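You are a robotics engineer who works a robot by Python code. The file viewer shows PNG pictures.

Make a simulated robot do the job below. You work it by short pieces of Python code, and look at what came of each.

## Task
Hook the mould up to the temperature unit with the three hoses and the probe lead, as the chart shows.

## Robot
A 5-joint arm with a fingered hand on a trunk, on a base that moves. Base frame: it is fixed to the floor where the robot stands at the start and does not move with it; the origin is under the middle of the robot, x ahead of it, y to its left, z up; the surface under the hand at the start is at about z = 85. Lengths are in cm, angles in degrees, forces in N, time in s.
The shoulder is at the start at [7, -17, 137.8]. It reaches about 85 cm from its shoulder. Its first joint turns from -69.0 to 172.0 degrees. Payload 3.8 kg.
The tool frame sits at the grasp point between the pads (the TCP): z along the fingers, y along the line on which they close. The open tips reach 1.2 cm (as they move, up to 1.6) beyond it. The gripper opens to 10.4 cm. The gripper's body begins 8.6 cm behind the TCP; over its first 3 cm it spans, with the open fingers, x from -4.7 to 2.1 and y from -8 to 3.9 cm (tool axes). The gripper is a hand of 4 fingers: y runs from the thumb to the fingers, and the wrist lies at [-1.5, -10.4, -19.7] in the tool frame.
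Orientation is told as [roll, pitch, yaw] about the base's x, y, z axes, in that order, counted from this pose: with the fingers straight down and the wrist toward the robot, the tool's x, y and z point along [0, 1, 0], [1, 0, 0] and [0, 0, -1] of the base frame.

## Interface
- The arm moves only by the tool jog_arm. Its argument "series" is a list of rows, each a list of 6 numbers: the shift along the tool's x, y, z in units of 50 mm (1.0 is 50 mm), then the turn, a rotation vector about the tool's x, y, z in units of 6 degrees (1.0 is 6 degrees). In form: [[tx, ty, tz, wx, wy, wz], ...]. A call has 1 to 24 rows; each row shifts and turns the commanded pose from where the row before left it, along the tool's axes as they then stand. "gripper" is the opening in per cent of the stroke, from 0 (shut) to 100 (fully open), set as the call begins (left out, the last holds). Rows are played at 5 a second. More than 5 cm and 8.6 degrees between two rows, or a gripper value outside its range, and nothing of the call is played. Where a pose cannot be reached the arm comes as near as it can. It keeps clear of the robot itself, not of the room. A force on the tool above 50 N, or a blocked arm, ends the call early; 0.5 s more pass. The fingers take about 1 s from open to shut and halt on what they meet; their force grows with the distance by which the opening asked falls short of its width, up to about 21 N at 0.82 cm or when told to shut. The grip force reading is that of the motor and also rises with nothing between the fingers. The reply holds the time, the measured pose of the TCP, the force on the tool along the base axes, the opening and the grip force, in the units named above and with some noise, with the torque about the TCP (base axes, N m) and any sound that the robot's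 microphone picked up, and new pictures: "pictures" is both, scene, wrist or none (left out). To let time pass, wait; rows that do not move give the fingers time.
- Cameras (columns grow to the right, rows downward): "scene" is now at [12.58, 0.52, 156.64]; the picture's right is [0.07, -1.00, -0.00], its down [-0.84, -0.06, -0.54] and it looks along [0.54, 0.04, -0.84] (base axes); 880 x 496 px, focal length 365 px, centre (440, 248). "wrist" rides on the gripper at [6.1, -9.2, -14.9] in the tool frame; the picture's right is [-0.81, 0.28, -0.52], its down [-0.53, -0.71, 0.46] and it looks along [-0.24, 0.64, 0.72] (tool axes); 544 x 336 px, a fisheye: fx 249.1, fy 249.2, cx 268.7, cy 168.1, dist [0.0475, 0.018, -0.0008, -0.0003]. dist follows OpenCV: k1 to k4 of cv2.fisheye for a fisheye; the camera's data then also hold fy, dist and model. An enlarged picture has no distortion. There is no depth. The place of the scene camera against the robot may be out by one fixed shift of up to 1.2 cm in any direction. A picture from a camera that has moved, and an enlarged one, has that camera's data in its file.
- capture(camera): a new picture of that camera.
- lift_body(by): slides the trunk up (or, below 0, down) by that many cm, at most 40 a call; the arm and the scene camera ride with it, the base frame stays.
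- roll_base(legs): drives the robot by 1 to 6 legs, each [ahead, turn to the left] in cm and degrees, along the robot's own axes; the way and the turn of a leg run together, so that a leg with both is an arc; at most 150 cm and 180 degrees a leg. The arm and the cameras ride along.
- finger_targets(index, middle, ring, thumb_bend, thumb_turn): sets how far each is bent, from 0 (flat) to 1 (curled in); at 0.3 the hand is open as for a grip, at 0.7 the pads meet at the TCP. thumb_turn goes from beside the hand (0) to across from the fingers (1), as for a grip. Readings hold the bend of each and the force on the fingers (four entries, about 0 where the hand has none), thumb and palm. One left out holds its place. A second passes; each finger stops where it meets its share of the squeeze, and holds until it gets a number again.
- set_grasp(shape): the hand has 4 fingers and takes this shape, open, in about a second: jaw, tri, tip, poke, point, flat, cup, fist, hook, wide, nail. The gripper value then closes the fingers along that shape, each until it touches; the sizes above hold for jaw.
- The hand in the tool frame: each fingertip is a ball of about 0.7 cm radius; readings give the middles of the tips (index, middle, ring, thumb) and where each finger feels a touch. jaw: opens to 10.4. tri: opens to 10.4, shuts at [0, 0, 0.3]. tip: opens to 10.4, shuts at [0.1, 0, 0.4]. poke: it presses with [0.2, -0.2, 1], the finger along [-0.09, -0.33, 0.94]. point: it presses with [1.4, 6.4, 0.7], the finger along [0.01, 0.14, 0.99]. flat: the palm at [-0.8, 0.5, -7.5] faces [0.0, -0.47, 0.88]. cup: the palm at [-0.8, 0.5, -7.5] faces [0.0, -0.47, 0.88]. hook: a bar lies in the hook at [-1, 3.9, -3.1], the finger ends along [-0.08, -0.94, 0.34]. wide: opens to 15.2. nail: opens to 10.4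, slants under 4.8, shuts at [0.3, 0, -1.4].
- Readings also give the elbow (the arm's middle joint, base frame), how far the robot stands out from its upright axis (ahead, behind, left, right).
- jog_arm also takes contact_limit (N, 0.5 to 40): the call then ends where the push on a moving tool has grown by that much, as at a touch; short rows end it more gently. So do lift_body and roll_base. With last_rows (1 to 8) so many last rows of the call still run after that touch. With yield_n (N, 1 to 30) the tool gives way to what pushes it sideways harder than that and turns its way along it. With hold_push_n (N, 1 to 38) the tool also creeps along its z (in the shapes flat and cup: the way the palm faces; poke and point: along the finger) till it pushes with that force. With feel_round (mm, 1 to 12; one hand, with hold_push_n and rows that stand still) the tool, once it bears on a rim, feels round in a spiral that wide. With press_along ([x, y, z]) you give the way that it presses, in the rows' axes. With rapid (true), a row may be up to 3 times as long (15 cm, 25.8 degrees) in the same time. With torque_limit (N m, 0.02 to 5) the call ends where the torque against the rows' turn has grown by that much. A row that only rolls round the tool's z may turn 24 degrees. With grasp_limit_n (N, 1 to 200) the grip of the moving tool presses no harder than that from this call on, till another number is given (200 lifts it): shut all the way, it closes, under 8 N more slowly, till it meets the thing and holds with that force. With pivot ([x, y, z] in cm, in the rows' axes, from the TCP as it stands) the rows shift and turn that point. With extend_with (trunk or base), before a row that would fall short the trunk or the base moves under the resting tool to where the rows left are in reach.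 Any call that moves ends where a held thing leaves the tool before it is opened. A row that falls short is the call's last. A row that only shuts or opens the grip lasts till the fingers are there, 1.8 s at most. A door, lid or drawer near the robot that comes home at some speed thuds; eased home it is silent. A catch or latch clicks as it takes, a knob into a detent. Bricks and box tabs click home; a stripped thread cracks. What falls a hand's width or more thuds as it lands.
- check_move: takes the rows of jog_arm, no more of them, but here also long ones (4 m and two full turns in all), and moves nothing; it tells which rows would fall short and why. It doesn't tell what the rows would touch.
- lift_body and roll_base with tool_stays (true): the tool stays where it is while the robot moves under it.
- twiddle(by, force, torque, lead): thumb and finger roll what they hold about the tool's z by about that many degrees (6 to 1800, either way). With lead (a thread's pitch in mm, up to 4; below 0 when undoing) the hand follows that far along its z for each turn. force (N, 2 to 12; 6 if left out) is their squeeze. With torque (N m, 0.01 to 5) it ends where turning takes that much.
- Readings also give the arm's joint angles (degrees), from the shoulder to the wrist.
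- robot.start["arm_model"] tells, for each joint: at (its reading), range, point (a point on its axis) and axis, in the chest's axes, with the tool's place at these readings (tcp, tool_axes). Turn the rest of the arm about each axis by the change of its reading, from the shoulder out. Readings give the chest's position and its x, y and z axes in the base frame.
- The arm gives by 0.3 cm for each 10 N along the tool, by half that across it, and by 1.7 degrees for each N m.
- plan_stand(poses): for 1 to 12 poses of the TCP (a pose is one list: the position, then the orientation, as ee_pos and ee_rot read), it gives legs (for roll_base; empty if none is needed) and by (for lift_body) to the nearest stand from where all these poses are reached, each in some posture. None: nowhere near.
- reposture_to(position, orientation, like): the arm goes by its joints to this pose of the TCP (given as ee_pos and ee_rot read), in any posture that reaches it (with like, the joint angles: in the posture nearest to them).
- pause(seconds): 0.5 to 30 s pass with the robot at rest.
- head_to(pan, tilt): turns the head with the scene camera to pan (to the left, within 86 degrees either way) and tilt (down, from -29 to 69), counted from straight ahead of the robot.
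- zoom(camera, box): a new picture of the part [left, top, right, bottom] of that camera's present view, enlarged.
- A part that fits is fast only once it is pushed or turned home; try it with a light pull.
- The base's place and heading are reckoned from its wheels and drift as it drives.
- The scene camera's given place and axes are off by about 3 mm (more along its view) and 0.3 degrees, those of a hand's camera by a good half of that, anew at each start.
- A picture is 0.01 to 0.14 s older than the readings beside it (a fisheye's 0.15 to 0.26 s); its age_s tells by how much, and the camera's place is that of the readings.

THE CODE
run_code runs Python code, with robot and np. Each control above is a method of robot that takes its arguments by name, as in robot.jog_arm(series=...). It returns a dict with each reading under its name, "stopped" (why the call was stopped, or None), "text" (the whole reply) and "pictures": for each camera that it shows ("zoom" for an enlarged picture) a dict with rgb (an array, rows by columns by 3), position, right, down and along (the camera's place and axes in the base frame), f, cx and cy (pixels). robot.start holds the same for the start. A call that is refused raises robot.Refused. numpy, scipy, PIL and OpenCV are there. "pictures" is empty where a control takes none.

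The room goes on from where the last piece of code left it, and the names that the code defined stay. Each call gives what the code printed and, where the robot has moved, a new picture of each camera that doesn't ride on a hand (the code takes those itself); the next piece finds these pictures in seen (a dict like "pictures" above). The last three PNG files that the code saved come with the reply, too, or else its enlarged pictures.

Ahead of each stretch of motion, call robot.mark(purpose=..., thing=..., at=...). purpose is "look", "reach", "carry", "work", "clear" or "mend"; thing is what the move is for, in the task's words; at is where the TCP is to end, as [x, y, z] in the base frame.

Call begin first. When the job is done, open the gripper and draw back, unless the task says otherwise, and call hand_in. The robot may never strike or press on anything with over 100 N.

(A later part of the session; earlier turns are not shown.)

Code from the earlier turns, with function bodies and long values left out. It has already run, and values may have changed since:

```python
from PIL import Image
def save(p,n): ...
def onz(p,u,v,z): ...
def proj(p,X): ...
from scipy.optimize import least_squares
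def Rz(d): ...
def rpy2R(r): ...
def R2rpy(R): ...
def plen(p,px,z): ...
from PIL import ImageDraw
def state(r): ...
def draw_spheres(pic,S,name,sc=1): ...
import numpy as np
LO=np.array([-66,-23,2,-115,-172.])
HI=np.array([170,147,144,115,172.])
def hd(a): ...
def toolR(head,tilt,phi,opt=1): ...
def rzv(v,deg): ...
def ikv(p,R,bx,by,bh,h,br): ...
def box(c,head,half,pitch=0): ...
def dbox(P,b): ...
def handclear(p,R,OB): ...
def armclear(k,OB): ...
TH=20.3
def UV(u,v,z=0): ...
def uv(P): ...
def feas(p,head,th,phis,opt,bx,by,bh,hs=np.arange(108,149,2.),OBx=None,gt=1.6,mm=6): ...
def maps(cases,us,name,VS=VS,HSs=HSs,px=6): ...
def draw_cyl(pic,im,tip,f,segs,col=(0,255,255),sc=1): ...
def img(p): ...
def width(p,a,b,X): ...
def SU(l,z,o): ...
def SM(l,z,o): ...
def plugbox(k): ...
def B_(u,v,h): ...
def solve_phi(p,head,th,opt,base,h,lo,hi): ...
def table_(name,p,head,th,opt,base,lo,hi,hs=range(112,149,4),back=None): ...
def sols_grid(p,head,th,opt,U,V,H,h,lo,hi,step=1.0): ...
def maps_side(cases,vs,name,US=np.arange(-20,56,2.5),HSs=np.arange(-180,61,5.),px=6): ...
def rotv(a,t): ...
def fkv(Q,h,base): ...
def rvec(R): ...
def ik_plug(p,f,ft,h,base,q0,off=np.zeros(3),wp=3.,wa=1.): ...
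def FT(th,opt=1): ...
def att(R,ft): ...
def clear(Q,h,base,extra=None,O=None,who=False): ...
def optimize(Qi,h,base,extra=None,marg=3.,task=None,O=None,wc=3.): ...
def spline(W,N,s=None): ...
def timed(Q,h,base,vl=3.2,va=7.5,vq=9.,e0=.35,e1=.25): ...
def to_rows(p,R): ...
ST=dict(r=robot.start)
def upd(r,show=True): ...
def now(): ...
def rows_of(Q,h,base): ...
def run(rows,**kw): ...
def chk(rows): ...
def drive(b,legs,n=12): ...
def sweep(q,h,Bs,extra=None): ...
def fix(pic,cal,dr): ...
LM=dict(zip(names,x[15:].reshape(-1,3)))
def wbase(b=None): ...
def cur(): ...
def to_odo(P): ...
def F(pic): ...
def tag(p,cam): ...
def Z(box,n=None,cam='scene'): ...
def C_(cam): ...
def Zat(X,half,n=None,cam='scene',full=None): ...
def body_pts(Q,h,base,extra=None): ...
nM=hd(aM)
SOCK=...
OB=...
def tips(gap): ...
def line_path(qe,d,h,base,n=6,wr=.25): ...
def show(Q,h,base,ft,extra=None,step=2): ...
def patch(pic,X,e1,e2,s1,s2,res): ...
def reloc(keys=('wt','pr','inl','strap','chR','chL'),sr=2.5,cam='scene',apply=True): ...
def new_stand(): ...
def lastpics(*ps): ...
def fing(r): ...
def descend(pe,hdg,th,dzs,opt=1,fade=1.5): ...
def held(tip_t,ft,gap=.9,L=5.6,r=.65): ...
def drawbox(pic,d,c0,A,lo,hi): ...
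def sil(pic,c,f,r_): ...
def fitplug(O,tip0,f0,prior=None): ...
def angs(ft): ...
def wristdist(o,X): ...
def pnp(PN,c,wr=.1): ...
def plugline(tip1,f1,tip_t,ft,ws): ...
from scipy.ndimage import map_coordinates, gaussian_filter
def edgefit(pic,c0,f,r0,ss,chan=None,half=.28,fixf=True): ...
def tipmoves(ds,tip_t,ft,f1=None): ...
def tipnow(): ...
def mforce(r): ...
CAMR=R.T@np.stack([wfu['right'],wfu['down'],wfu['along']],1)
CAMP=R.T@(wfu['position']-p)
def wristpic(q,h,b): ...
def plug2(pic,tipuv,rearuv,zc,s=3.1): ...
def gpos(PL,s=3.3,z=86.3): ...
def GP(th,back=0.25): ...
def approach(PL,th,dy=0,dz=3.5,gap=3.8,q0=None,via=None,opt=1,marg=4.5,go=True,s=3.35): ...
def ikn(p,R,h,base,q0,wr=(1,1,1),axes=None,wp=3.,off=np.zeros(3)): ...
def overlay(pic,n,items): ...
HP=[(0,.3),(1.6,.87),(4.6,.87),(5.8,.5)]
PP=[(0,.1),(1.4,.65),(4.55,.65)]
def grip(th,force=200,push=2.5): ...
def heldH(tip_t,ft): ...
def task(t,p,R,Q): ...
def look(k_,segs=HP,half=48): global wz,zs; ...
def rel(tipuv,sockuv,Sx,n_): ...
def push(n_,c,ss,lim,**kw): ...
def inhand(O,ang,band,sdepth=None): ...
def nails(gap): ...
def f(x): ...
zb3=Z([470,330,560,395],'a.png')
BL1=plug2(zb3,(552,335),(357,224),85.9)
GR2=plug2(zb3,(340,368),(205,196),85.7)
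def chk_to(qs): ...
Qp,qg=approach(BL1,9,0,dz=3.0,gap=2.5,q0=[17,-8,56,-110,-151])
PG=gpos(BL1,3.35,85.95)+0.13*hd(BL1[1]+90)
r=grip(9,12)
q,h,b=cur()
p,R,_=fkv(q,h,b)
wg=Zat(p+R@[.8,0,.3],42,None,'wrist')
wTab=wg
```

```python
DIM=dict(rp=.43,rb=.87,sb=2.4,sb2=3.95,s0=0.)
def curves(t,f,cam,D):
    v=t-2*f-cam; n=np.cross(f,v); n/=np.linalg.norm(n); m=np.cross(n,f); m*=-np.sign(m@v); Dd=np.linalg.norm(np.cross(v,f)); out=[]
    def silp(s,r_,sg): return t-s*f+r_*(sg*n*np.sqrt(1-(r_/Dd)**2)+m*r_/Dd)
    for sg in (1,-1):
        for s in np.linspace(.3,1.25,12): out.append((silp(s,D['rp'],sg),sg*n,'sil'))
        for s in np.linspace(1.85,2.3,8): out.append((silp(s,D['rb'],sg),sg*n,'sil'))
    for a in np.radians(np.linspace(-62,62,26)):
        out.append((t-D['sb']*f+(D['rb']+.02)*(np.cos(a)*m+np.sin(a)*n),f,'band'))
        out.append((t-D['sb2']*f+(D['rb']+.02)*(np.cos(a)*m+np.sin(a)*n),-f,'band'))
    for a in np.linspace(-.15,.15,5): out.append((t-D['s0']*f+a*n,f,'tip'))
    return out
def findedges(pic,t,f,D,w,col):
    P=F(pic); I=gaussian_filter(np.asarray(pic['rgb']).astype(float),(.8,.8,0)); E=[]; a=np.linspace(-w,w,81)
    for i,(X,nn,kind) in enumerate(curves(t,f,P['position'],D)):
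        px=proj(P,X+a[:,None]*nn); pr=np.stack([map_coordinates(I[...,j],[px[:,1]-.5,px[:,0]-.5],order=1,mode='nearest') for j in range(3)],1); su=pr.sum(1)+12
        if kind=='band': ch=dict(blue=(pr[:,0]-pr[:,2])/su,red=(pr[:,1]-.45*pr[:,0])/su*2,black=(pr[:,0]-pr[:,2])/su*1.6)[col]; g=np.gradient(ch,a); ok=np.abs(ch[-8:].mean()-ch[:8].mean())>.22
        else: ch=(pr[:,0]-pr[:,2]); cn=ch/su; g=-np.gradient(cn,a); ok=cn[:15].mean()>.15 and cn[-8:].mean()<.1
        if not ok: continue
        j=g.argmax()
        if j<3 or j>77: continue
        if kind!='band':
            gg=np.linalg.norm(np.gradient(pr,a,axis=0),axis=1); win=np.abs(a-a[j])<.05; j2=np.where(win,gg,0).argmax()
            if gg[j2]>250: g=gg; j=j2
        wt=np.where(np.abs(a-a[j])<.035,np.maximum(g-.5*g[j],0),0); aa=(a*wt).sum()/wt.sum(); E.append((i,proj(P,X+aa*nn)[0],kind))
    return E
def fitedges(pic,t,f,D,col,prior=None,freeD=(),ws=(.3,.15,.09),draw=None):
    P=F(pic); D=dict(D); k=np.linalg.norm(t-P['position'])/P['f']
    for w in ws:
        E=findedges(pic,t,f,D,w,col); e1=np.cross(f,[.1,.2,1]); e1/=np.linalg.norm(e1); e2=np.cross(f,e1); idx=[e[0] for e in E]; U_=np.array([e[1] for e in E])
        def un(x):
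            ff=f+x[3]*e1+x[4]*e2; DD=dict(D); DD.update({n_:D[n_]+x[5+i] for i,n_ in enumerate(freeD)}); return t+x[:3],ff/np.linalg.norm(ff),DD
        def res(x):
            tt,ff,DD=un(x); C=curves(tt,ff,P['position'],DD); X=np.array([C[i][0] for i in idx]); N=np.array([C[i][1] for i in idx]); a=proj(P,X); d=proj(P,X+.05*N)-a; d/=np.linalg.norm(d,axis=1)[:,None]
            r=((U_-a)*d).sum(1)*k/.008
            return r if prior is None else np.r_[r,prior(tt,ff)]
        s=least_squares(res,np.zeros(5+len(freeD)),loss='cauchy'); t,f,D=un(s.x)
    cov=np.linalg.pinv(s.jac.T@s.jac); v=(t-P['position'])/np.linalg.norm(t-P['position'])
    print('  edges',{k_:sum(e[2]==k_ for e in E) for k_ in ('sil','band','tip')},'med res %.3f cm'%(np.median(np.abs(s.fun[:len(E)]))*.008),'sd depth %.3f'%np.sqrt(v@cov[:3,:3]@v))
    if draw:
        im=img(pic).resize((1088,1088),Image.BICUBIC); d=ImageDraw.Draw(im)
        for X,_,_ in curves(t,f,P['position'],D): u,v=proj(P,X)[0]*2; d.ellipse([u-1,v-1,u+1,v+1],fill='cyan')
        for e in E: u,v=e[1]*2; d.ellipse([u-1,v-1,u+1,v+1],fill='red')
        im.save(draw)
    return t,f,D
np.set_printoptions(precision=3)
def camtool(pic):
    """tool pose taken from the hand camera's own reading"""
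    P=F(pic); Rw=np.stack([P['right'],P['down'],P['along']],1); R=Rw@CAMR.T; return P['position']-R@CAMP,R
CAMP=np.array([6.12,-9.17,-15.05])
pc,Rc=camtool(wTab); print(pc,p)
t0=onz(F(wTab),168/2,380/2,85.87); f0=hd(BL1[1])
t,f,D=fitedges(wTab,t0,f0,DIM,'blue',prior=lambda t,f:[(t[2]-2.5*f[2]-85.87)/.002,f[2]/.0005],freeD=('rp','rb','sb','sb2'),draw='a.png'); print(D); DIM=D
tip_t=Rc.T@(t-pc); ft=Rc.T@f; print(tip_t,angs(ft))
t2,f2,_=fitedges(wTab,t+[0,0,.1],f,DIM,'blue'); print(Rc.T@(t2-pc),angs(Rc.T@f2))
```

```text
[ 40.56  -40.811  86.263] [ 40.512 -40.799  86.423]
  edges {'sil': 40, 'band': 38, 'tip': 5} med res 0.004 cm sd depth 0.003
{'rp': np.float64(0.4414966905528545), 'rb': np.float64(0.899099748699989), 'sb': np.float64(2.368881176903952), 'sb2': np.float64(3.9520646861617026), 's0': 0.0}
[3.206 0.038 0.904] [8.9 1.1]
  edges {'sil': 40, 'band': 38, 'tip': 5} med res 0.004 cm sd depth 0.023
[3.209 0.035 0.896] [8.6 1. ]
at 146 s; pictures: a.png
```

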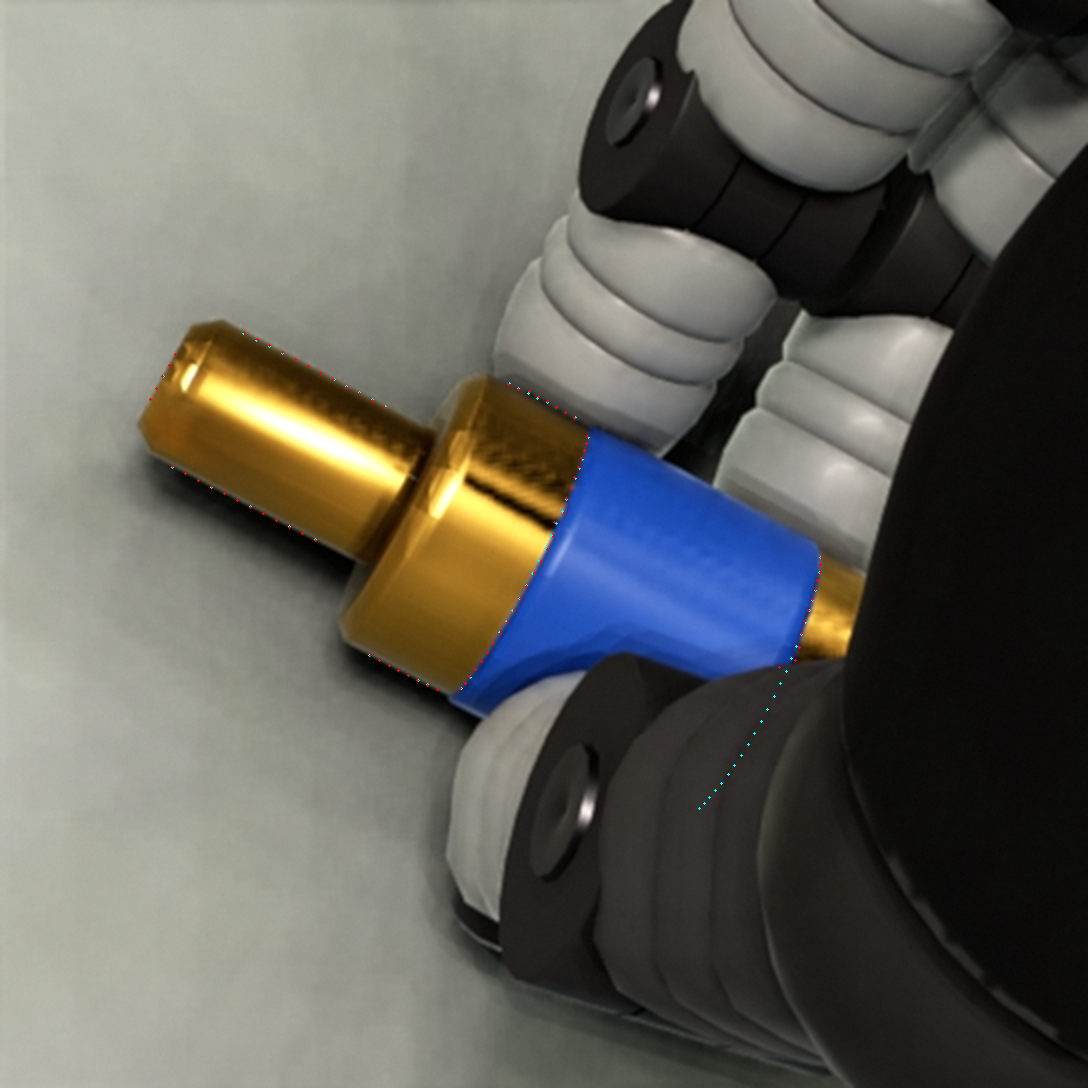

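```python
import inspect
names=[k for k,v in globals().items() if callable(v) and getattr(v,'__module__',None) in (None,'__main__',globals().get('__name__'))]
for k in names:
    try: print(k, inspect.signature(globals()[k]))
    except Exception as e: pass
print(cur())
s=robot.capture(camera='scene'); w=robot.capture(camera='wrist')
from PIL import Image
Image.fromarray(s['pictures']['scene']['rgb']).save('s.png'); Image.fromarray(w['pictures']['wrist']['rgb']).save('w.png')
```

```text
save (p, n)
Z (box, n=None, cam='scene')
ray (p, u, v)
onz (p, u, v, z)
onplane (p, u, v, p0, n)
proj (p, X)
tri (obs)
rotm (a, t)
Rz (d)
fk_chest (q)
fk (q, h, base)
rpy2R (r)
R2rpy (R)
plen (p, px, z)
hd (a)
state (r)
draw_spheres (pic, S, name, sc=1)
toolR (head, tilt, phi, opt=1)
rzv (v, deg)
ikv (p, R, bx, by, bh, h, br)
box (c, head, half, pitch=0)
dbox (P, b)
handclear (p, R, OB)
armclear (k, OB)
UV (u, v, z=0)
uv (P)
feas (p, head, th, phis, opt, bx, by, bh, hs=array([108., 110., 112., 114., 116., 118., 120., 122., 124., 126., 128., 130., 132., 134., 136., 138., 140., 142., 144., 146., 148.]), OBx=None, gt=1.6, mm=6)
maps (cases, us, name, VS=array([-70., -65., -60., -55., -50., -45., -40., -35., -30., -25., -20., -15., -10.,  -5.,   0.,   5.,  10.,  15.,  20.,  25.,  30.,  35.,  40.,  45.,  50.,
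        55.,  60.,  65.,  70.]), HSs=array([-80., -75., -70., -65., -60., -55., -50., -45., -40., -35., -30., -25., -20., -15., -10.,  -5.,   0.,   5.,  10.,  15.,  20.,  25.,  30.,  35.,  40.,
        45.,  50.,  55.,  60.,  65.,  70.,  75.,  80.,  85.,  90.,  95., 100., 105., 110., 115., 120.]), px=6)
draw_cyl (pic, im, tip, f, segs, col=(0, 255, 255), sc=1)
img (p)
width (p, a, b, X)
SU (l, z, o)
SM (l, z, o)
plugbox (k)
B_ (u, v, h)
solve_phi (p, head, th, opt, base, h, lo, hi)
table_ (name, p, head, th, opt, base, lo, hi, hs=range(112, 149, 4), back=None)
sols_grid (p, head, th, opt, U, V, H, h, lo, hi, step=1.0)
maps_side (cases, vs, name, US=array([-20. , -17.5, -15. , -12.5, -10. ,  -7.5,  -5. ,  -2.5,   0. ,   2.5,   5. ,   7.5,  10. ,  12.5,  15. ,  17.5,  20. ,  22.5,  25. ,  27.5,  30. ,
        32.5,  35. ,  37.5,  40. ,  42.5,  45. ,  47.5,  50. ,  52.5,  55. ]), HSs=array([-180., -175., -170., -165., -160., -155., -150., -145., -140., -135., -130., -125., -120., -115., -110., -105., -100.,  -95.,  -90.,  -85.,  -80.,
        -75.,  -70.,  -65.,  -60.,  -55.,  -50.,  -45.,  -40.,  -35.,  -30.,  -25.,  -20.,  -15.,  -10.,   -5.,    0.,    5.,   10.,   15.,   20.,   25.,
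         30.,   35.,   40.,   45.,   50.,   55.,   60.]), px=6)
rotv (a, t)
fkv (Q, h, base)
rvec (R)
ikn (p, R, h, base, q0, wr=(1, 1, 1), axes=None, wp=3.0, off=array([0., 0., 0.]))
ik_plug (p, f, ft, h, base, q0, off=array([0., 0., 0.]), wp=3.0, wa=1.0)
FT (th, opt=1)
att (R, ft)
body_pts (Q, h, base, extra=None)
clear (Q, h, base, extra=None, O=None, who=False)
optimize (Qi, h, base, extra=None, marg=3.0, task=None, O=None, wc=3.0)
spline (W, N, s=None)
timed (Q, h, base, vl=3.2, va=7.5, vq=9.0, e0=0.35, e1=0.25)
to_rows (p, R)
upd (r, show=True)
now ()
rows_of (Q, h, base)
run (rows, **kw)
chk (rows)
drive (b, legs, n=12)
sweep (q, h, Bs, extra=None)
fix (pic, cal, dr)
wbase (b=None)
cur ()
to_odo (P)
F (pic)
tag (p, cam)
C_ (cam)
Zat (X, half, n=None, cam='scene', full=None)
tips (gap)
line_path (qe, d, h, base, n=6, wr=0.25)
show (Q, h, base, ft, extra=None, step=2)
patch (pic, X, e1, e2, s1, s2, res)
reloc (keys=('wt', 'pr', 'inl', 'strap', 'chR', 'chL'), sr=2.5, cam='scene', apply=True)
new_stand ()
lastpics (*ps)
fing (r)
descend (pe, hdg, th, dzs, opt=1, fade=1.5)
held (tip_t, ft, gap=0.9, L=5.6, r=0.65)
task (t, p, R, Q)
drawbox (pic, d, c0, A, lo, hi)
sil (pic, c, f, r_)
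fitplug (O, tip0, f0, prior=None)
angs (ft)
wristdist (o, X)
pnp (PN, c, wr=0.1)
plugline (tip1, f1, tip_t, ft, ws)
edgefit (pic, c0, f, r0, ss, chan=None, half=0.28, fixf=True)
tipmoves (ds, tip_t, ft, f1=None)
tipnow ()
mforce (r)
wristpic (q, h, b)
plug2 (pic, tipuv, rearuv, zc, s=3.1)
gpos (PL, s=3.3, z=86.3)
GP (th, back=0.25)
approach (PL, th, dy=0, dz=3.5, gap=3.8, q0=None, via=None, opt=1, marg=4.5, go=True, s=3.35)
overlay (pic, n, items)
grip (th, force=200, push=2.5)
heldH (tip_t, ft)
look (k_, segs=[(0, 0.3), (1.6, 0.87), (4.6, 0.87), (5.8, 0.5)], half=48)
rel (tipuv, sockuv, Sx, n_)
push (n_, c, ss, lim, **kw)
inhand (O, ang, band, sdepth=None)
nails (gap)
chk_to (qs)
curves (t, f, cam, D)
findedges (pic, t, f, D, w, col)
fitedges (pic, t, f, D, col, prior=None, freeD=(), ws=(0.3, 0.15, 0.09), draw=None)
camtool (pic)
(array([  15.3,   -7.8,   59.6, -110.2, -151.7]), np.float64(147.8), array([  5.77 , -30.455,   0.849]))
at 146 s; pictures: s.png, w.png
```

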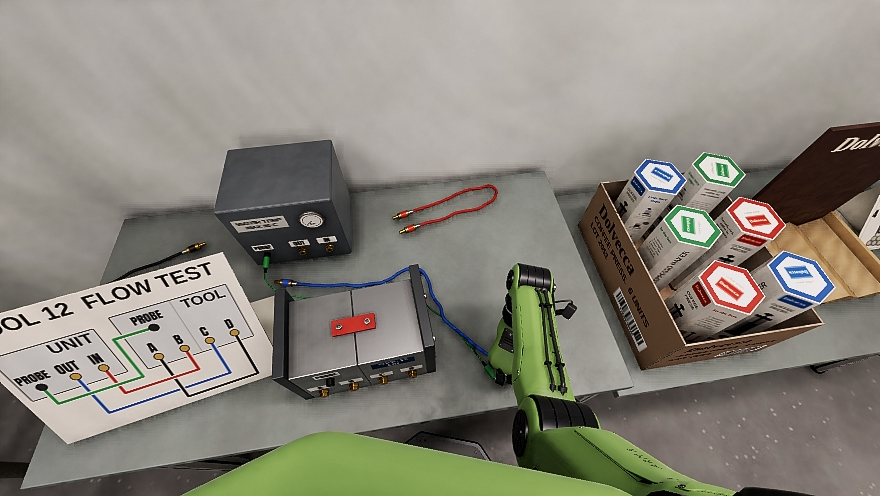

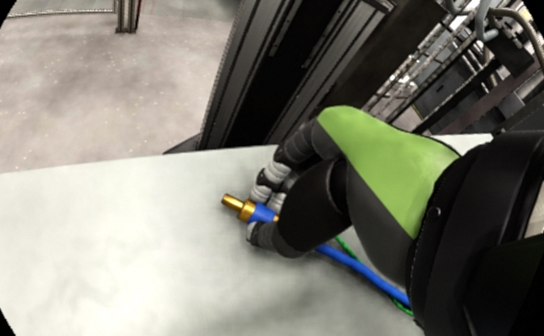

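```python
for k in ['OB','SOCK','HAND','DIM','HP','PP','LO','HI','CAM','CAMR','CAMP','TIPS','NT','prTR','prBL','dO','dI','LM','CAL','STB']:
    try: print(k, globals()[k])
    except Exception as e: print(k,e)
print(now()['text'])
```

```text
OB {'table': (array([52.042,  1.125, 83.1  ]), array([[ 0.938, -0.347,  0.   ],
       [ 0.347,  0.938,  0.   ],
       [ 0.   ,  0.   ,  1.   ]]), array([32., 61.,  2.])), 'mould': (array([38.66, -9.07, 93.25]), array([[ 0.921, -0.391,  0.   ],
       [ 0.391,  0.921,  0.   ],
       [ 0.   ,  0.   ,  1.   ]]), array([ 7.27, 11.9 ,  8.15])), 'strap': (array([ 38.57,  -9.05, 102.  ]), array([[ 0.921, -0.391,  0.   ],
       [ 0.391,  0.921,  0.   ],
       [ 0.   ,  0.   ,  1.   ]]), array([1.6, 4. , 0.7])), 'plateL': (array([34.54,  3.26, 94.25]), array([[ 0.921, -0.391,  0.   ],
       [ 0.391,  0.921,  0.   ],
       [ 0.   ,  0.   ,  1.   ]]), array([8.3 , 0.95, 9.15])), 'plateR': (array([ 44.66, -20.54,  94.25]), array([[ 0.921, -0.391,  0.   ],
       [ 0.391,  0.921,  0.   ],
       [ 0.   ,  0.   ,  1.   ]]), array([8.3 , 0.95, 9.15])), 'unit': (array([66.296, 16.648, 96.5  ]), array([[ 0.941, -0.338,  0.   ],
       [ 0.338,  0.941,  0.   ],
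       [ 0.   ,  0.   ,  1.   ]]), array([ 9. , 12. , 11.5])), 'gauge': (array([ 59.388,   7.446, 103.087]), array([[ 0.941, -0.338,  0.   ],
       [ 0.338,  0.941,  0.   ],
       [ 0.   ,  0.   ,  1.   ]]), array([0.6, 2.5, 2.5])), 'chart': (array([26.939, 29.003, 98.438]), array([[ 0.743, -0.514,  0.429],
       [ 0.445,  0.858,  0.257],
       [-0.5  ,  0.   ,  0.866]]), array([ 0.3, 21. , 15. ])), 'foot': (array([28.655, 30.03 , 85.2  ]), array([[ 0.858, -0.514,  0.   ],
       [ 0.514,  0.858,  0.   ],
       [ 0.   ,  0.   ,  1.   ]]), array([ 9.5, 21. ,  0.2])), 'strut': (array([30.8  , 31.314, 95.1  ]), array([[ 0.858, -0.514,  0.   ],
       [ 0.514,  0.858,  0.   ],
       [ 0.   ,  0.   ,  1.   ]]), array([ 7.,  4., 10.])), 'wall': (array([ 84.41 ,  31.224, 100.   ]), array([[ 0.938, -0.347,  0.   ],
       [ 0.347,  0.938,  0.   ],
       [ 0.   ,  0.   ,  1.   ]]), array([  7., 300., 100.])), 'carton': (array([ 81.55 , -84.986,  90.   ]), array([[ 0.938, -0.347,  0.   ],
       [ 0.347,  0.938,  0.   ],
       [ 0.   ,  0.   ,  1.   ]]), array([22., 22., 13.])), 'pUP': (array([52.205, 19.479, 90.89 ]), array([[ 0.941, -0.338,  0.   ],
       [ 0.338,  0.941,  0.   ],
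       [ 0.   ,  0.   ,  1.   ]]), array([2.1, 0.6, 0.6])), 'sOUT': (array([57.616, 12.416, 90.89 ]), array([[ 0.941, -0.338,  0.   ],
       [ 0.338,  0.941,  0.   ],
       [ 0.   ,  0.   ,  1.   ]]), array([0.6, 0.9, 0.9])), 'sIN': (array([59.794,  6.317, 90.887]), array([[ 0.941, -0.338,  0.   ],
       [ 0.338,  0.941,  0.   ],
       [ 0.   ,  0.   ,  1.   ]]), array([0.6, 0.9, 0.9]))}
SOCK {'A': (array([27.149, -4.159, 89.503]), 23.0), 'B': (array([29.454, -9.767, 89.505]), 23.0), 'C': (array([ 31.801, -15.266,  89.503]), 23.0), 'D': (array([ 34.143, -20.72 ,  89.506]), 23.0), 'MP': (array([28.281, -6.961, 96.673]), 23.0), 'IN': (array([59.229,  6.114, 90.887]), 19.75), 'OUT': (array([57.051, 12.213, 90.89 ]), 19.75), 'UP': (array([54.181, 20.188, 90.89 ]), 19.75)}
HAND [(array([ -1.5 , -10.44, -19.72]), 4.8), (array([ -1.5  ,  -7.429, -15.728]), 3.5), (array([ -1.5  ,  -5.623, -13.333]), 3.5), (array([ -1.5  ,  -3.817, -10.937]), 3.3), (array([-1.5  , -2.01 , -8.542]), 3.1), (array([  6.292,  -9.712, -15.476]), 1.6), (array([  3. ,  -8. , -15.5]), 1.2), (array([ 0.8,  2.6, -6.3]), 1.5), (array([-3.2,  2.6, -6.3]), 1.5), (array([ 0.5, -4. , -7.5]), 1.9), (array([ 0., -4., -4.]), 1.3), (array([ 0.85,  4.  , -2.3 ]), 1.0), (array([-1. ,  4. , -2.3]), 1.0), (array([-2.8,  1.2, -2.6]), 1.0), (array([ 0.5,  2.4, -7.8]), 1.5), (array([-3. ,  2.4, -7.8]), 1.5)]
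DIM {'rp': np.float64(0.4414966905528545), 'rb': np.float64(0.899099748699989), 'sb': np.float64(2.368881176903952), 'sb2': np.float64(3.9520646861617026), 's0': 0.0}
HP [(0, 0.3), (1.6, 0.87), (4.6, 0.87), (5.8, 0.5)]
PP [(0, 0.1), (1.4, 0.65), (4.55, 0.65)]
LO [ -66.  -23.    2. -115. -172.]
HI [170. 147. 144. 115. 172.]
CAM [  6.292  -9.712 -15.476]
CAMR [[-0.809 -0.535 -0.246]
 [ 0.276 -0.713  0.644]
 [-0.52   0.453  0.724]]
CAMP [  6.12  -9.17 -15.05]
TIPS (array([[ 0.6,  5.9,  0.3],
       [-1.1,  5.9,  0.4],
       [-2.8,  6. ,  0. ],
       [ 0. , -6. ,  0.2],
       [-1. ,  6. , -3.5],
       [ 0. , -6. , -4. ]]), array([0.9, 0.9, 0.9, 1. , 2.4, 1.4]))
NT (array([[ 0.2,  2.2, -1.4],
       [ 0.2, -2.2, -1.5],
       [ 0.2, -3.8, -1.8]]), array([0.75, 0.75, 1.  ]))
prTR [56.045 18.542 94.754]
prBL [54.537 22.604 92.448]
dO [ 2.87  -7.975  0.   ]
dI [  5.048 -14.074  -0.003]
LM {'mFL': array([ 27.3  ,  -0.988, 101.417]), 'mFR': array([ 36.617, -22.768, 101.418]), 'mBL': array([ 40.762,   4.566, 101.423]), 'mBR': array([ 49.965, -17.106, 101.424]), 'boltL': array([ 37.559,  -6.652, 102.654]), 'boltR': array([ 39.582, -11.441, 102.654]), 'OUT': array([57.051, 12.213, 90.89 ]), 'IN': array([59.229,  6.114, 90.887]), 'UP': array([54.181, 20.188, 90.89 ]), 'wtTL': array([ 54.46 ,  22.891, 104.43 ]), 'wtBR': array([ 58.161,  12.631, 100.408]), 'wtTR': array([ 58.166,  12.629, 104.438]), 'wtBL': array([ 54.449,  22.901, 100.479]), 'inTR': array([61.07 ,  4.457, 94.758]), 'inBR': array([61.068,  4.457, 92.517]), 'prTL': array([54.537, 22.604, 94.754]), 'prBR': array([56.045, 18.542, 92.448]), 'chTR': array([ 44.081,  14.973, 111.361]), 'chBL': array([ 9.614, 43.842, 84.617]), 'chTL': array([ 22.668,  50.738, 111.496]), 'foot': array([47.417, 17.02 , 85.323]), 'plBL': array([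 41.775,   7.304, 103.479]), 'C': array([ 31.801, -15.266,  89.503]), 'D': array([ 34.143, -20.72 ,  89.506]), 'B': array([29.454, -9.767, 89.505]), 'A': array([27.149, -4.159, 89.503]), 'MP': array([28.281, -6.961, 96.673]), 'g1f': array([ 46.355, -25.144,  85.778]), 'g1r': array([ 47.679, -27.943,  85.78 ]), 'g2t': array([ 40.99 , -26.223,  85.776]), 'lidTR': array([ 35.624, -21.147, 100.019]), 'lidBR': array([ 35.62 , -21.138,  97.08 ])}
CAL [ 0.062 -0.276  0.112 -0.049 -0.074 -0.284 -0.006 -0.057 -0.004  0.083 -0.154 -0.107]
STB {0: array([0., 0., 0.]), 1: array([  6.55, -30.31,  59.84]), 2: array([  6.64 , -30.49 ,  53.765]), 3: array([  6.6  , -30.32 ,  -4.054]), 4: array([  6.74 , -30.36 ,  63.038]), 5: array([  6.71 , -30.46 ,   0.487])}
Traceback (most recent call last):
  File "code102", line 4, in <module>
    print(now()['text'])
          ~~~~~^^^^^^^^
TypeError: tuple indices must be integers or slices, not str
at 146 s; pictures: none, as the robot has not moved
```

```python
print(ST['r']['text'])
z1=Z([240,230,540,400],'a.png'); z2=Z([400,250,560,400],'b.png')
```

```text
time_s: 146.3
ee_pos: [41.35, -40.87, 86.49]
ee_rot: [9.0, 2.1, 159.9]
force: [0.1, 0.6, 3.8]
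mean force: [-0.25, -0.04, 2.38]
torque: [0.02, 0.04, 0.0]
finger_gap: 1.23
gripper_force: 11.9
shape: tri
bend: [0.65, 0.65, 1.0, 0.65, 1.0]
finger forces: [5.1, 8.5, 0.0, 0.1, 11.6, 0.1]
fingertips: [[0.88, 1.44, 0.43], [-0.92, 1.31, 0.5], [-2.48, -0.58, -6.55], [-0.01, -1.45, 0.29]]
touch: [[0.88, 0.87, 0.51], [-0.83, 0.94, 0.62], -, [0.01, -0.93, 0.42]]
joint angles: [15.3, -7.8, 0.0, 59.6, 0.0, -110.2, -151.7]
elbow: [25.49, -42.66, 115.88]
joints allow a turn about the tool's z of: [0.0, 0.0]
trunk travel left (down, up): [-93.1, 0.9]
robot x, y, heading: [6.53, -30.27, 0.4]
stands out: [50.5, 27.2, 30.9, 30.9]
chest position: [6.56, -30.44, 147.8]
chest axes: [[1.0, 0.0092, 0.0002], [-0.0092, 1.0, 0.0], [-0.0002, 0.0, 1.0]]
head pan, tilt: [10.0, 57.9]
at 146 s; pictures: a.png, b.png
```

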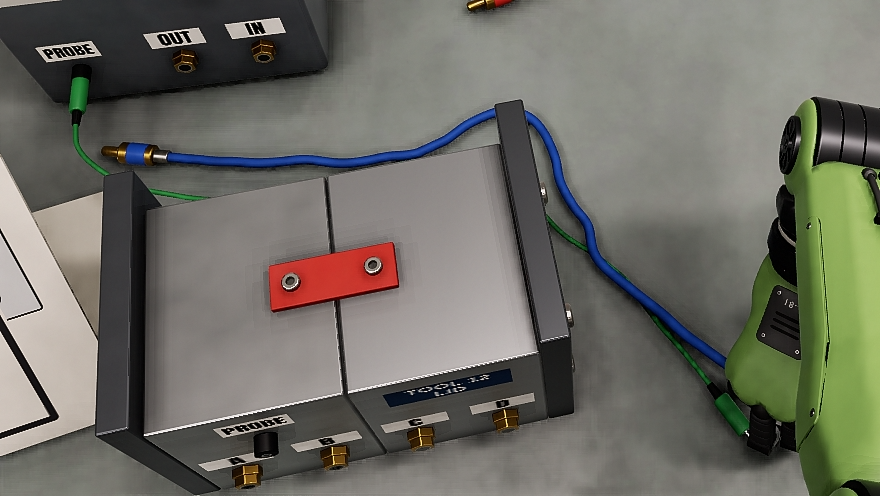

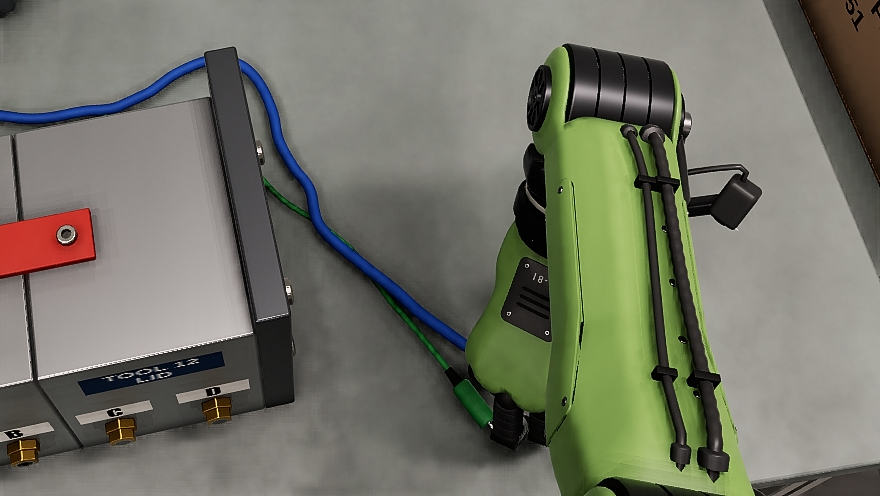

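```python
np.set_printoptions(precision=2,suppress=True,linewidth=200)
q,h,b=cur(); print(uv(b),b[2]-TH)
def ins(k_,tt,f_,bb,hh,q0,d=0.):
    S_,a_=SOCK[k_]; qq=ik_plug(S_+d*hd(a_),hd(a_),f_,hh,bb,np.array(q0,float),off=tt); p,R,kk=fkv(qq,hh,bb)
    err=np.linalg.norm(p+R@tt-S_-d*hd(a_))+np.linalg.norm(R@f_-hd(a_))*10
    return qq,att(R,f_)[2],err
for s_ in (-3,-5,-8,-11):
  for tn in (55,62,69):
    bb=drive(b,[[s_,tn]])[-1]
    for hh in (147.8,143):
        qq,ph,e=ins('C',tip_t,ft,bb,hh,[-38,0,126,-77,136]); 
        th=14; t2=np.array([0,0,.45])+3.3*FT(th); q2,ph2,e2=ins('OUT',t2,FT(th),bb,hh,[10,0,60,-70,140],1.6)
        print(s_,tn,hh,uv(bb).round(1),round(bb[2]-TH),'C',qq.round(0),ph,round(e,2),'| OUT',q2.round(0),ph2,round(e2,2),round(float(clear(q2,hh,bb)),1))
```

```text
[ -5.15 -30.57] -19.451180580584733
-3 55 147.8 [ -8. -31.] 36 C [-32.  -3. 114. -72. 126.] 45.1 0.0 | OUT [ 39.   3.  33. -60. 134.] 43.2 0.0 0.4
-3 55 143 [ -8. -31.] 36 C [-33.  -4. 124. -80. 126.] 45.4 0.0 | OUT [ 35.   3.  51. -74. 134.] 42.9 0.0 0.4
-3 62 147.8 [ -8.  -31.1] 43 C [-34.   0. 116. -71. 135.] 43.3 0.0 | OUT [ 35.   8.  41. -67. 138.] 38.4 0.0 0.7
-3 62 143 [ -8.  -31.1] 43 C [-36.   1. 126. -80. 135.] 43.3 0.0 | OUT [ 32.   8.  56. -80. 138.] 37.6 0.0 0.7
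-3 69 147.8 [ -7.9 -31.3] 50 C [-37.   4. 117. -71. 144.] 41.5 0.0 | OUT [ 32.  13.  45. -73. 141.] 32.7 0.0 0.7
-3 69 143 [ -7.9 -31.3] 50 C [-39.   4. 127. -81. 145.] 41.0 0.0 | OUT [ 30.  14.  58. -85. 141.] 31.3 0.0 0.7
-5 55 147.8 [ -9.9 -31.2] 36 C [-29.  -2. 113. -74. 127.] 44.0 0.0 | OUT [ 50.   3.  11. -48. 133.] 43.3 0.3 0.6
-5 55 143 [ -9.9 -31.2] 36 C [-30.  -2. 123. -83. 127.] 44.2 0.0 | OUT [ 40.   3.  42. -70. 133.] 42.4 0.0 0.5
-5 62 147.8 [ -9.8 -31.5] 43 C [-31.   2. 115. -74. 136.] 41.9 0.0 | OUT [ 42.   9.  28. -61. 137.] 38.4 0.0 0.7
-5 62 143 [ -9.8 -31.5] 43 C [-32.   2. 125. -84. 136.] 41.7 0.0 | OUT [ 37.   9.  48. -76. 137.] 37.4 0.0 0.7
-5 69 147.8 [ -9.7 -31.8] 50 C [-34.   5. 116. -75. 145.] 39.7 0.0 | OUT [ 38.  14.  35. -68. 140.] 33.0 0.0 0.7
-5 69 143 [ -9.7 -31.8] 50 C [-35.   6. 126. -85. 145.] 39.0 0.0 | OUT [ 34.  15.  51. -82. 140.] 31.5 0.0 0.7
-8 55 147.8 [-12.8 -31.6] 36 C [-24.  -0. 110. -77. 128.] 42.3 0.0 | OUT [ 51.   4.  11. -45. 133.] 44.6 2.43 1.9
-8 55 143 [-12.8 -31.6] 36 C [-24.  -0. 121. -87. 128.] 42.3 0.0 | OUT [ 56.   4.  10. -54. 132.] 42.3 0.09 0.5
-8 62 147.8 [-12.6 -32.1] 43 C [-26.   4. 112. -79. 136.] 39.8 0.0 | OUT [ 51.   9.  10. -49. 135.] 40.3 1.34 1.3
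-8 62 143 [-12.6 -32.1] 43 C [-27.   4. 122. -88. 137.] 39.3 0.0 | OUT [ 46.  10.  30. -68. 135.] 37.6 0.0 0.7
-8 69 147.8 [-12.4 -32.5] 50 C [-29.   7. 114. -80. 145.] 36.9 0.0 | OUT [ 51.  15.   8. -52. 138.] 35.5 0.51 0.9
-8 69 143 [-12.4 -32.5] 50 C [-29.   8. 124. -91. 145.] 35.9 0.0 | OUT [ 42.  15.  37. -74. 138.] 32.2 0.0 0.7
-11 55 147.8 [-15.6 -32. ] 36 C [-19.   2. 108. -80. 128.] 40.6 0.0 | OUT [ 51.   5.  11. -43. 133.] 45.8 4.64 3.2
-11 55 143 [-15.6 -32. ] 36 C [-19.   2. 117. -90. 128.] 40.4 0.0 | OUT [ 56.   5.  10. -50. 132.] 44.0 2.21 1.8
-11 62 147.8 [-15.4 -32.7] 43 C [-21.   5. 110. -82. 137.] 37.7 0.0 | OUT [ 51.  10.  10. -46. 135.] 41.9 3.48 2.5
-11 62 143 [-15.4 -32.7] 43 C [-21.   6. 119. -92. 137.] 37.0 0.0 | OUT [ 56.  11.   9. -54. 134.] 39.7 1.16 1.2
-11 69 147.8 [-15.1 -33.3] 50 C [-24.   9. 111. -84. 145.] 34.2 0.0 | OUT [ 50.  15.   9. -48. 138.] 37.5 2.55 1.9
-11 69 143 [-15.1 -33.3] 50 C [-24.  10. 121. -95. 145.] 32.9 0.0 | OUT [ 56.  16.   8. -57. 135.] 35.3 0.35 0.8
at 146 s; pictures: none, as the robot has not moved
```

```python
bC=drive(b,[[-3.5,62]])[-1]; print(bC,uv(bC))
def picks(P,hdg,bb,ths=(14,),hs=np.arange(108,149,2.),lo=-3,hi=5,opt=1):
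    out=[]
    for th in ths:
        for hh in hs:
            for s in solve_phi(np.r_[P[:2],86.3],hdg,th,opt,bb,hh,lo,hi):
                if s['marg']>3:
                    c=float(clear(s['q'],hh,bb,O={k:v for k,v in OB.items() if k!='table'})); out.append((th,hh,round(s['phi'],1),s['q'].round(0),round(c,1)))
    return out
for P in [(58,-30),(62,-30),(66,-30),(58,-38),(63,-38),(68,-38),(58,-46),(64,-46),(52,-40),(52,-48)]:
    line=''
    for hdg in (20,35,50,65,80,95,110,125):
        o=[x for x in picks(np.array(P),hdg,bC,ths=(10,18)) if x[-1]>1]
        line+=' %d:%s'%(hdg,'-' if not o else '%d-%d(%.0f)'%(min(x[1] for x in o),max(x[1] for x in o),max(x[-1] for x in o)))
    print(P,line)
```

```text
[  2.94 -32.21  62.85] [ -8.42 -31.23]
(58, -30)  20:- 35:146-146(1) 50:134-144(3) 65:132-146(4) 80:134-148(6) 95:136-148(8) 110:138-148(10) 125:138-142(12)
(62, -30)  20:- 35:140-148(3) 50:136-148(5) 65:136-148(6) 80:136-148(7) 95:136-148(9) 110:136-142(11) 125:138-138(14)
(66, -30)  20:144-148(2) 35:140-148(4) 50:140-148(7) 65:138-148(8) 80:134-148(8) 95:134-146(10) 110:136-138(13) 125:136-136(15)
(58, -38)  20:142-148(6) 35:140-148(8) 50:136-148(11) 65:136-146(10) 80:- 95:148-148(13) 110:146-148(17) 125:142-148(18)
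(63, -38)  20:146-148(7) 35:142-148(10) 50:140-148(13) 65:138-148(14) 80:138-148(15) 95:142-148(17) 110:142-148(17) 125:140-142(17)
(68, -38)  20:146-148(9) 35:144-148(11) 50:144-148(14) 65:136-148(15) 80:136-148(17) 95:138-146(18) 110:138-142(17) 125:136-138(15)
(58, -46)  20:146-148(12) 35:142-148(16) 50:142-148(17) 65:- 80:- 95:- 110:148-148(11) 125:144-148(11)
(64, -46)  20:- 35:146-148(15) 50:138-148(15) 65:140-148(14) 80:144-148(14) 95:146-148(14) 110:144-148(11) 125:140-144(9)
(52, -40)  20:138-148(6) 35:134-146(8) 50:136-142(9) 65:- 80:- 95:- 110:- 125:146-148(17)
(52, -48)  20:142-146(13) 35:142-148(15) 50:- 65:- 80:- 95:- 110:- 125:148-148(9)
at 146 s; pictures: none, as the robot has not moved
```

```python
for hdg in (50,80,110):
    for x in picks(np.array([64,-34]),hdg,bC,ths=(14,))[::2]: print(hdg,x)
q,h,b=cur(); p0,R0_,_=fkv(q,h,b); ex=heldH(tip_t,ft)
qC,ph,e=ins('C',tip_t,ft,bC,h,[-38,0,126,-77,136],-2.2); print('C pre',qC,ph,clear(qC,h,bC,ex,who=True)); print('pre-turn pos',fkv(qC,h,b)[0],uv(fkv(qC,h,b)[0]))
Bs=drive(b,[[-3.5,62]]); print(sweep(qC,h,Bs,ex).round(1))
# candidates for the pull-out pose
for P in ([66,-60,128],[70,-62,132],[72,-60,138],[68,-66,135]):
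    best=None
    for q7 in (-20,20):
        f=lambda x: np.r_[fkv(np.r_[x,q7],h,b)[0]-P, 8*(fkv(np.r_[x,q7],h,b)[1][:,2]-[0.2,0,-.98]),0.01*(x-[50,10,60,-100])]
        r=least_squares(f,[50,10,60,-100],bounds=(LO[:4]+4,HI[:4]-4)); qq=np.r_[r.x,q7]; pp,RR,kk=fkv(qq,h,b)
        print(P,qq.round(0),pp.round(1),RR[:,2].round(2),att(RR,ft),kk['El'].round(0),kk['W'].round(0))
```

```text
50 (14, np.float64(142.0), np.float64(-1.9), array([-28.,  46.,  91., -67., 128.]), 7.2)
50 (14, np.float64(146.0), np.float64(1.4), array([-24.,  41.,  81., -59., 124.]), 8.3)
80 (14, np.float64(136.0), np.float64(1.4), array([-57.,  75., 101., -42., 144.]), 10.4)
80 (14, np.float64(140.0), np.float64(0.1), array([-43.,  59.,  93., -41., 123.]), 10.1)
80 (14, np.float64(144.0), np.float64(0.8), array([-35.,  50.,  84., -36., 112.]), 10.3)
80 (14, np.float64(148.0), np.float64(1.7), array([-28.,  43.,  74., -30., 104.]), 10.4)
110 (14, np.float64(140.0), np.float64(1.6), array([-48.,  64.,  83., -10., 106.]), 14.6)
110 (14, np.float64(144.0), np.float64(-2.5), array([-38.,  53.,  75.,  -6.,  92.]), 14.5)
C pre [-37.09  -1.26 116.28 -68.3  134.04] 44.9 {'table': (2.3, (12,)), 'mould': (3.7, (19,)), 'plateR': (5.5, (5,))}
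pre-turn pos [ 29.82 -44.75  89.76] [ 12.44 -52.31]
[4.9 4.1 3.3 2.9 2.7 2.6 2.5 2.3 2.3 2.3 2.3 2.3 2.3]
[66, -60, 128] [  40.   15.  106. -105.  -20.] [ 66.2 -59.6 128.1] [ 0.06 -0.41 -0.91] [ 95.6 -33.4  -0.6] [ 37. -56. 125.] [ 55. -54. 147.]
[66, -60, 128] [  36.   19.  110. -103.   20.] [ 66.1 -59.9 128. ] [ 0.16 -0.08 -0.98] [ 62.8  -9.1 -10.8] [ 35. -58. 124.] [ 53. -55. 145.]
[70, -62, 132] [  51.   16.   94. -103.  -20.] [ 70.2 -61.7 132.1] [ 0.04 -0.39 -0.92] [ 92.9 -32.   -0.8] [ 40. -56. 129.] [ 59. -56. 151.]
[70, -62, 132] [  46.   19.   99. -101.   20.] [ 70.1 -61.9 132. ] [ 0.17 -0.06 -0.98] [ 60.1  -7.3 -10.4] [ 38. -58. 128.] [ 57. -57. 150.]
[72, -60, 138] [  60.   14.   89. -106.  -20.] [ 72.2 -59.8 138.1] [ 0.07 -0.34 -0.94] [ 92.5 -29.   -3. ] [ 43. -55. 134.] [ 60. -55. 157.]
[72, -60, 138] [  56.   17.   94. -105.   20.] [ 72. -60. 138.] [ 0.2   0.   -0.98] [ 60.5  -3.2 -10.1] [ 42. -57. 132.] [ 58. -57. 155.]
[68, -66, 135] [  54.   20.   93. -109.  -20.] [ 68.3 -65.7 135.2] [-0.03 -0.41 -0.91] [ 89.5 -33.1   1.9] [ 41. -59. 132.] [ 58. -59. 154.]
[68, -66, 135] [  50.   24.  100. -107.   20.] [ 68.1 -65.9 135.1] [ 0.13 -0.1  -0.99] [55.4 -9.6 -9.8] [ 39. -61. 130.] [ 56. -60. 153.]
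at 146 s; pictures: none, as the robot has not moved
```

```python
def qat(P,q7,zdir,x0,h,b,w=8):
    f=lambda x: np.r_[fkv(np.r_[x,q7],h,b)[0]-P, w*(fkv(np.r_[x,q7],h,b)[1][:,2]-zdir),0.01*(x-x0)]
    return np.r_[least_squares(f,np.clip(x0,LO[:4]+4.1,HI[:4]-4.1),bounds=(LO[:4]+4,HI[:4]-4)).x,q7]
q,h,b=cur(); p0,R0_,_=fkv(q,h,b)
qa=ikn(p0+[0,0,2.],R0_,h,b,q,wr=(.25,)*3); qb=ikn(p0+[0.5,0,5.],R0_,h,b,qa,wr=(.25,)*3); qb[4]+=3
qm=qat(np.array([52,-47,107.]),-95,np.array([0,0,-1.]),qb[:4],h,b,3)
qe=qat(np.array([69,-58,137.]),25,np.array([.2,0,-.98]),np.array([55,17,94,-104.]),h,b)
Qs=spline([q,qa,qb,qm,qe],24,s=[0,2,5.2,34,80])
Qp=timed(Qs,h,b,vl=2.8,va=8.,vq=10,e0=.2); show(Qp,h,b,ft,ex,2); print(len(Qp))
rows=rows_of(Qp,h,b); chk(rows)
```

```text
0 [  15.   -8.   60. -110. -152.] [ 40.5 -40.8  86.4] [-111.    -0.     2.1] 0.0
2 [  12.   -8.   69. -112. -151.] [ 40.6 -40.7  87.9] [-112.5   -1.6    5.6] 1.5
4 [   4.   -9.   88. -113. -148.] [ 40.9 -40.9  91.1] [-116.7   -5.7   14.5] 4.6
6 [  -3.   -9.  107. -111. -143.] [ 41.5 -41.8  95.8] [-123.7  -11.6   25.9] 9.1
8 [  -5.   -9.  119. -111. -133.] [ 42.7 -43.4 100.8] [-133.7  -17.    34.1] 11.8
10 [  -0.   -8.  121. -110. -118.] [ 46.  -44.9 104. ] [-147.8  -20.5   36.8] 15.1
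12 [   9.   -5.  115. -111. -101.] [ 50.4 -46.3 106.1] [-163.6  -21.4   36.2] 18.4
14 [  17.   -3.  109. -111.  -85.] [ 54.3 -47.9 108.5] [-179.6  -22.5   35.1] 21.2
16 [  23.   -0.  105. -111.  -70.] [ 57.3 -49.4 111.5] [164.2 -24.6  32.8] 20.0
18 [  29.    2.  103. -111.  -56.] [ 59.8 -50.8 114.7] [147.3 -26.8  28.4] 19.7
20 [  34.    5.  102. -111.  -41.] [ 62.  -52.1 118.2] [129.9 -27.8  22. ] 20.2
22 [  38.    7.  102. -111.  -27.] [ 63.9 -53.3 121.8] [112.3 -26.8  14.2] 21.7
24 [  42.   10.  102. -111.  -13.] [ 65.5 -54.5 125.5] [ 95.6 -23.2   6.2] 24.1
26 [  45.   12.  102. -111.    1.] [ 67.  -55.7 129.5] [ 80.5 -16.9  -1. ] 27.0
28 [  49.   14.  103. -110.   14.] [ 68.2 -56.9 133.5] [67.8 -8.6 -6.3] 27.2
30 [  51.   16.  104. -110.   23.] [ 68.8 -57.8 136.2] [60.3 -2.2 -8.9] 27.5
31 [  52.   16.  104. -110.   25.] [ 69. -58. 137.] [58.4 -0.3 -9.5] 27.6
{'table': (0.0, (0, 17))}
32
every row is in reach
fingertips at the last pose, as now bent (base frame): [[67.7, -53.9, 124.5], [67.8, -55.6, 125.0], [66.6, -55.6, 132.2], [65.0, -54.9, 125.1]]
at 146 s; pictures: scene
```

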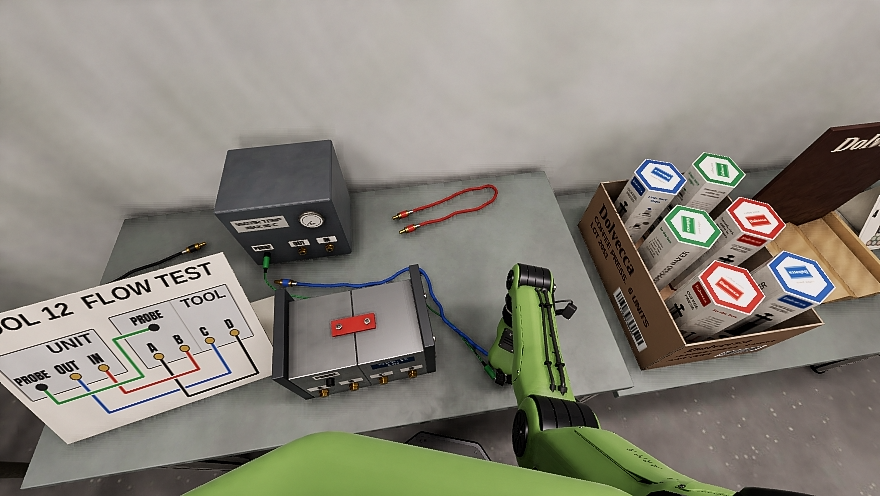

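```python
qa=ikn(p0+[0,0,1.8],R0_,h,b,q,wr=(.25,)*3); qb=ikn(p0+[1.2,-.3,4.5],R0_,h,b,qa,wr=(.25,)*3); qb[4]+=4
qm=qat(np.array([56,-48,107.]),-80,np.array([0,0,-1.]),qb[:4],h,b,1.5)
Qs=spline([q,qa,qb,qm,qe],30,s=[0,2,5.5,38,80])
Qp=timed(Qs,h,b,vl=2.8,va=8.,vq=10,e0=.2); show(Qp,h,b,ft,ex,3); print(len(Qp))
rows=rows_of(Qp,h,b)
robot.mark(purpose='carry',thing='blue hose',at=to_odo(fkv(qe,h,b)[0]))
r=run(rows+[[0]*6]*2); fing(r)
w=C_('wrist'); save(w,'w.png')
```

```text
0 [  15.   -8.   60. -110. -152.] [ 40.5 -40.8  86.4] [-111.    -0.     2.1] 0.0
3 [   8.   -8.   79. -114. -149.] [ 41.1 -41.   89.7] [-115.2   -2.9   10. ] 3.2
6 [   2.   -8.  102. -111. -136.] [ 43.8 -42.8  95.8] [-129.1   -9.4   26.5] 9.0
9 [   5.   -7.  109. -110. -116.] [ 47.9 -45.  101.2] [-149.4  -14.7   34. ] 14.3
12 [  16.   -4.  102. -111.  -92.] [ 53.5 -46.9 104.9] [-172.8  -16.    34.9] 18.0
15 [  27.   -0.   96. -111.  -69.] [ 58.2 -49.1 109.4] [163.4 -18.4  34. ] 19.1
18 [  35.    3.   94. -111.  -47.] [ 61.8 -51.2 114.7] [138.7 -22.4  28.9] 18.6
21 [  40.    7.   95. -111.  -26.] [ 64.7 -53.2 120.5] [113.  -23.9  18.5] 20.5
24 [  45.   10.   97. -111.   -6.] [ 66.9 -55.1 126.6] [ 88.2 -19.4   5.7] 24.5
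27 [  49.   14.  101. -110.   14.] [ 68.5 -57.  133.1] [67.7 -8.6 -5.1] 27.4
30 [  52.   16.  104. -110.   25.] [ 69. -58. 137.] [58.4 -0.3 -9.5] 27.6
{'table': (0.0, (0, 17))}
31
t 150.0 stop None pos [60.53, -50.06, 110.97] rot [-13.5, 30.7, 54.1] F [0.9, 0.5, -0.5] gap 1.24 gf 11.6 q [  30.     0.8   93.8 -110.9  -61.5] base [  6.73 -30.35   0.53] h 147.71
    ['touch: [[0.78, 0.75, 0.52], [-0.95, 0.78, 0.37], -, [-0.04, -0.92, 0.47]]', "joints allow a turn about the tool's z of: [0.0, 0.0]"]
t 153.4 stop None pos [69.87, -58.37, 136.94] rot [8.3, -9.4, -30.5] F [0.2, 0.1, 0.3] gap 1.25 gf 12.0 q [  51.5   16.   103.7 -110.    24.8] base [  6.7  -30.33   0.53] h 147.71
    ['mean force: [0.23, -0.12, -0.36]', 'touch: [[0.81, 0.73, 0.42], [-0.87, 0.86, 0.33], -, [-0.07, -0.89, 0.44]]', "joints allow a turn about the tool's z of: [0.0, 0.0]"]
   tips [[0.77, 1.36, 0.32], [-0.92, 1.31, 0.5], [-2.46, -0.38, -6.67], [0.0, -1.39, 0.32]] ff [5.7, 5.0, 0.0, 0.0, 10.3, 0.0] bend [0.66, 0.66, 1.0, 0.65, 1.0]
at 154 s; pictures: scene, w.png
```

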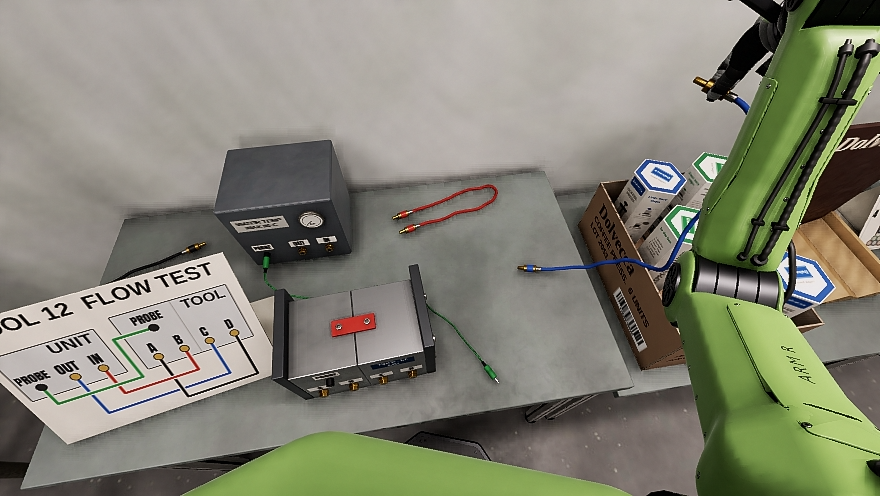

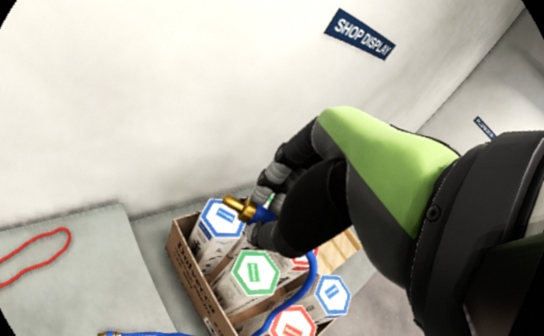

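```python
s=C_('scene'); z1=Z([490,235,610,303],'a.png')
for u_,v_ in [(518,267),(541,269)]: P=onz(F(s),u_,v_,85.9); print(P,uv(P))
```

```text
[ 66.29 -40.09  85.9 ] [ 48.26 -60.6 ]
[ 66.83 -45.83  85.9 ] [ 46.78 -66.17]
at 154 s; pictures: a.png
```

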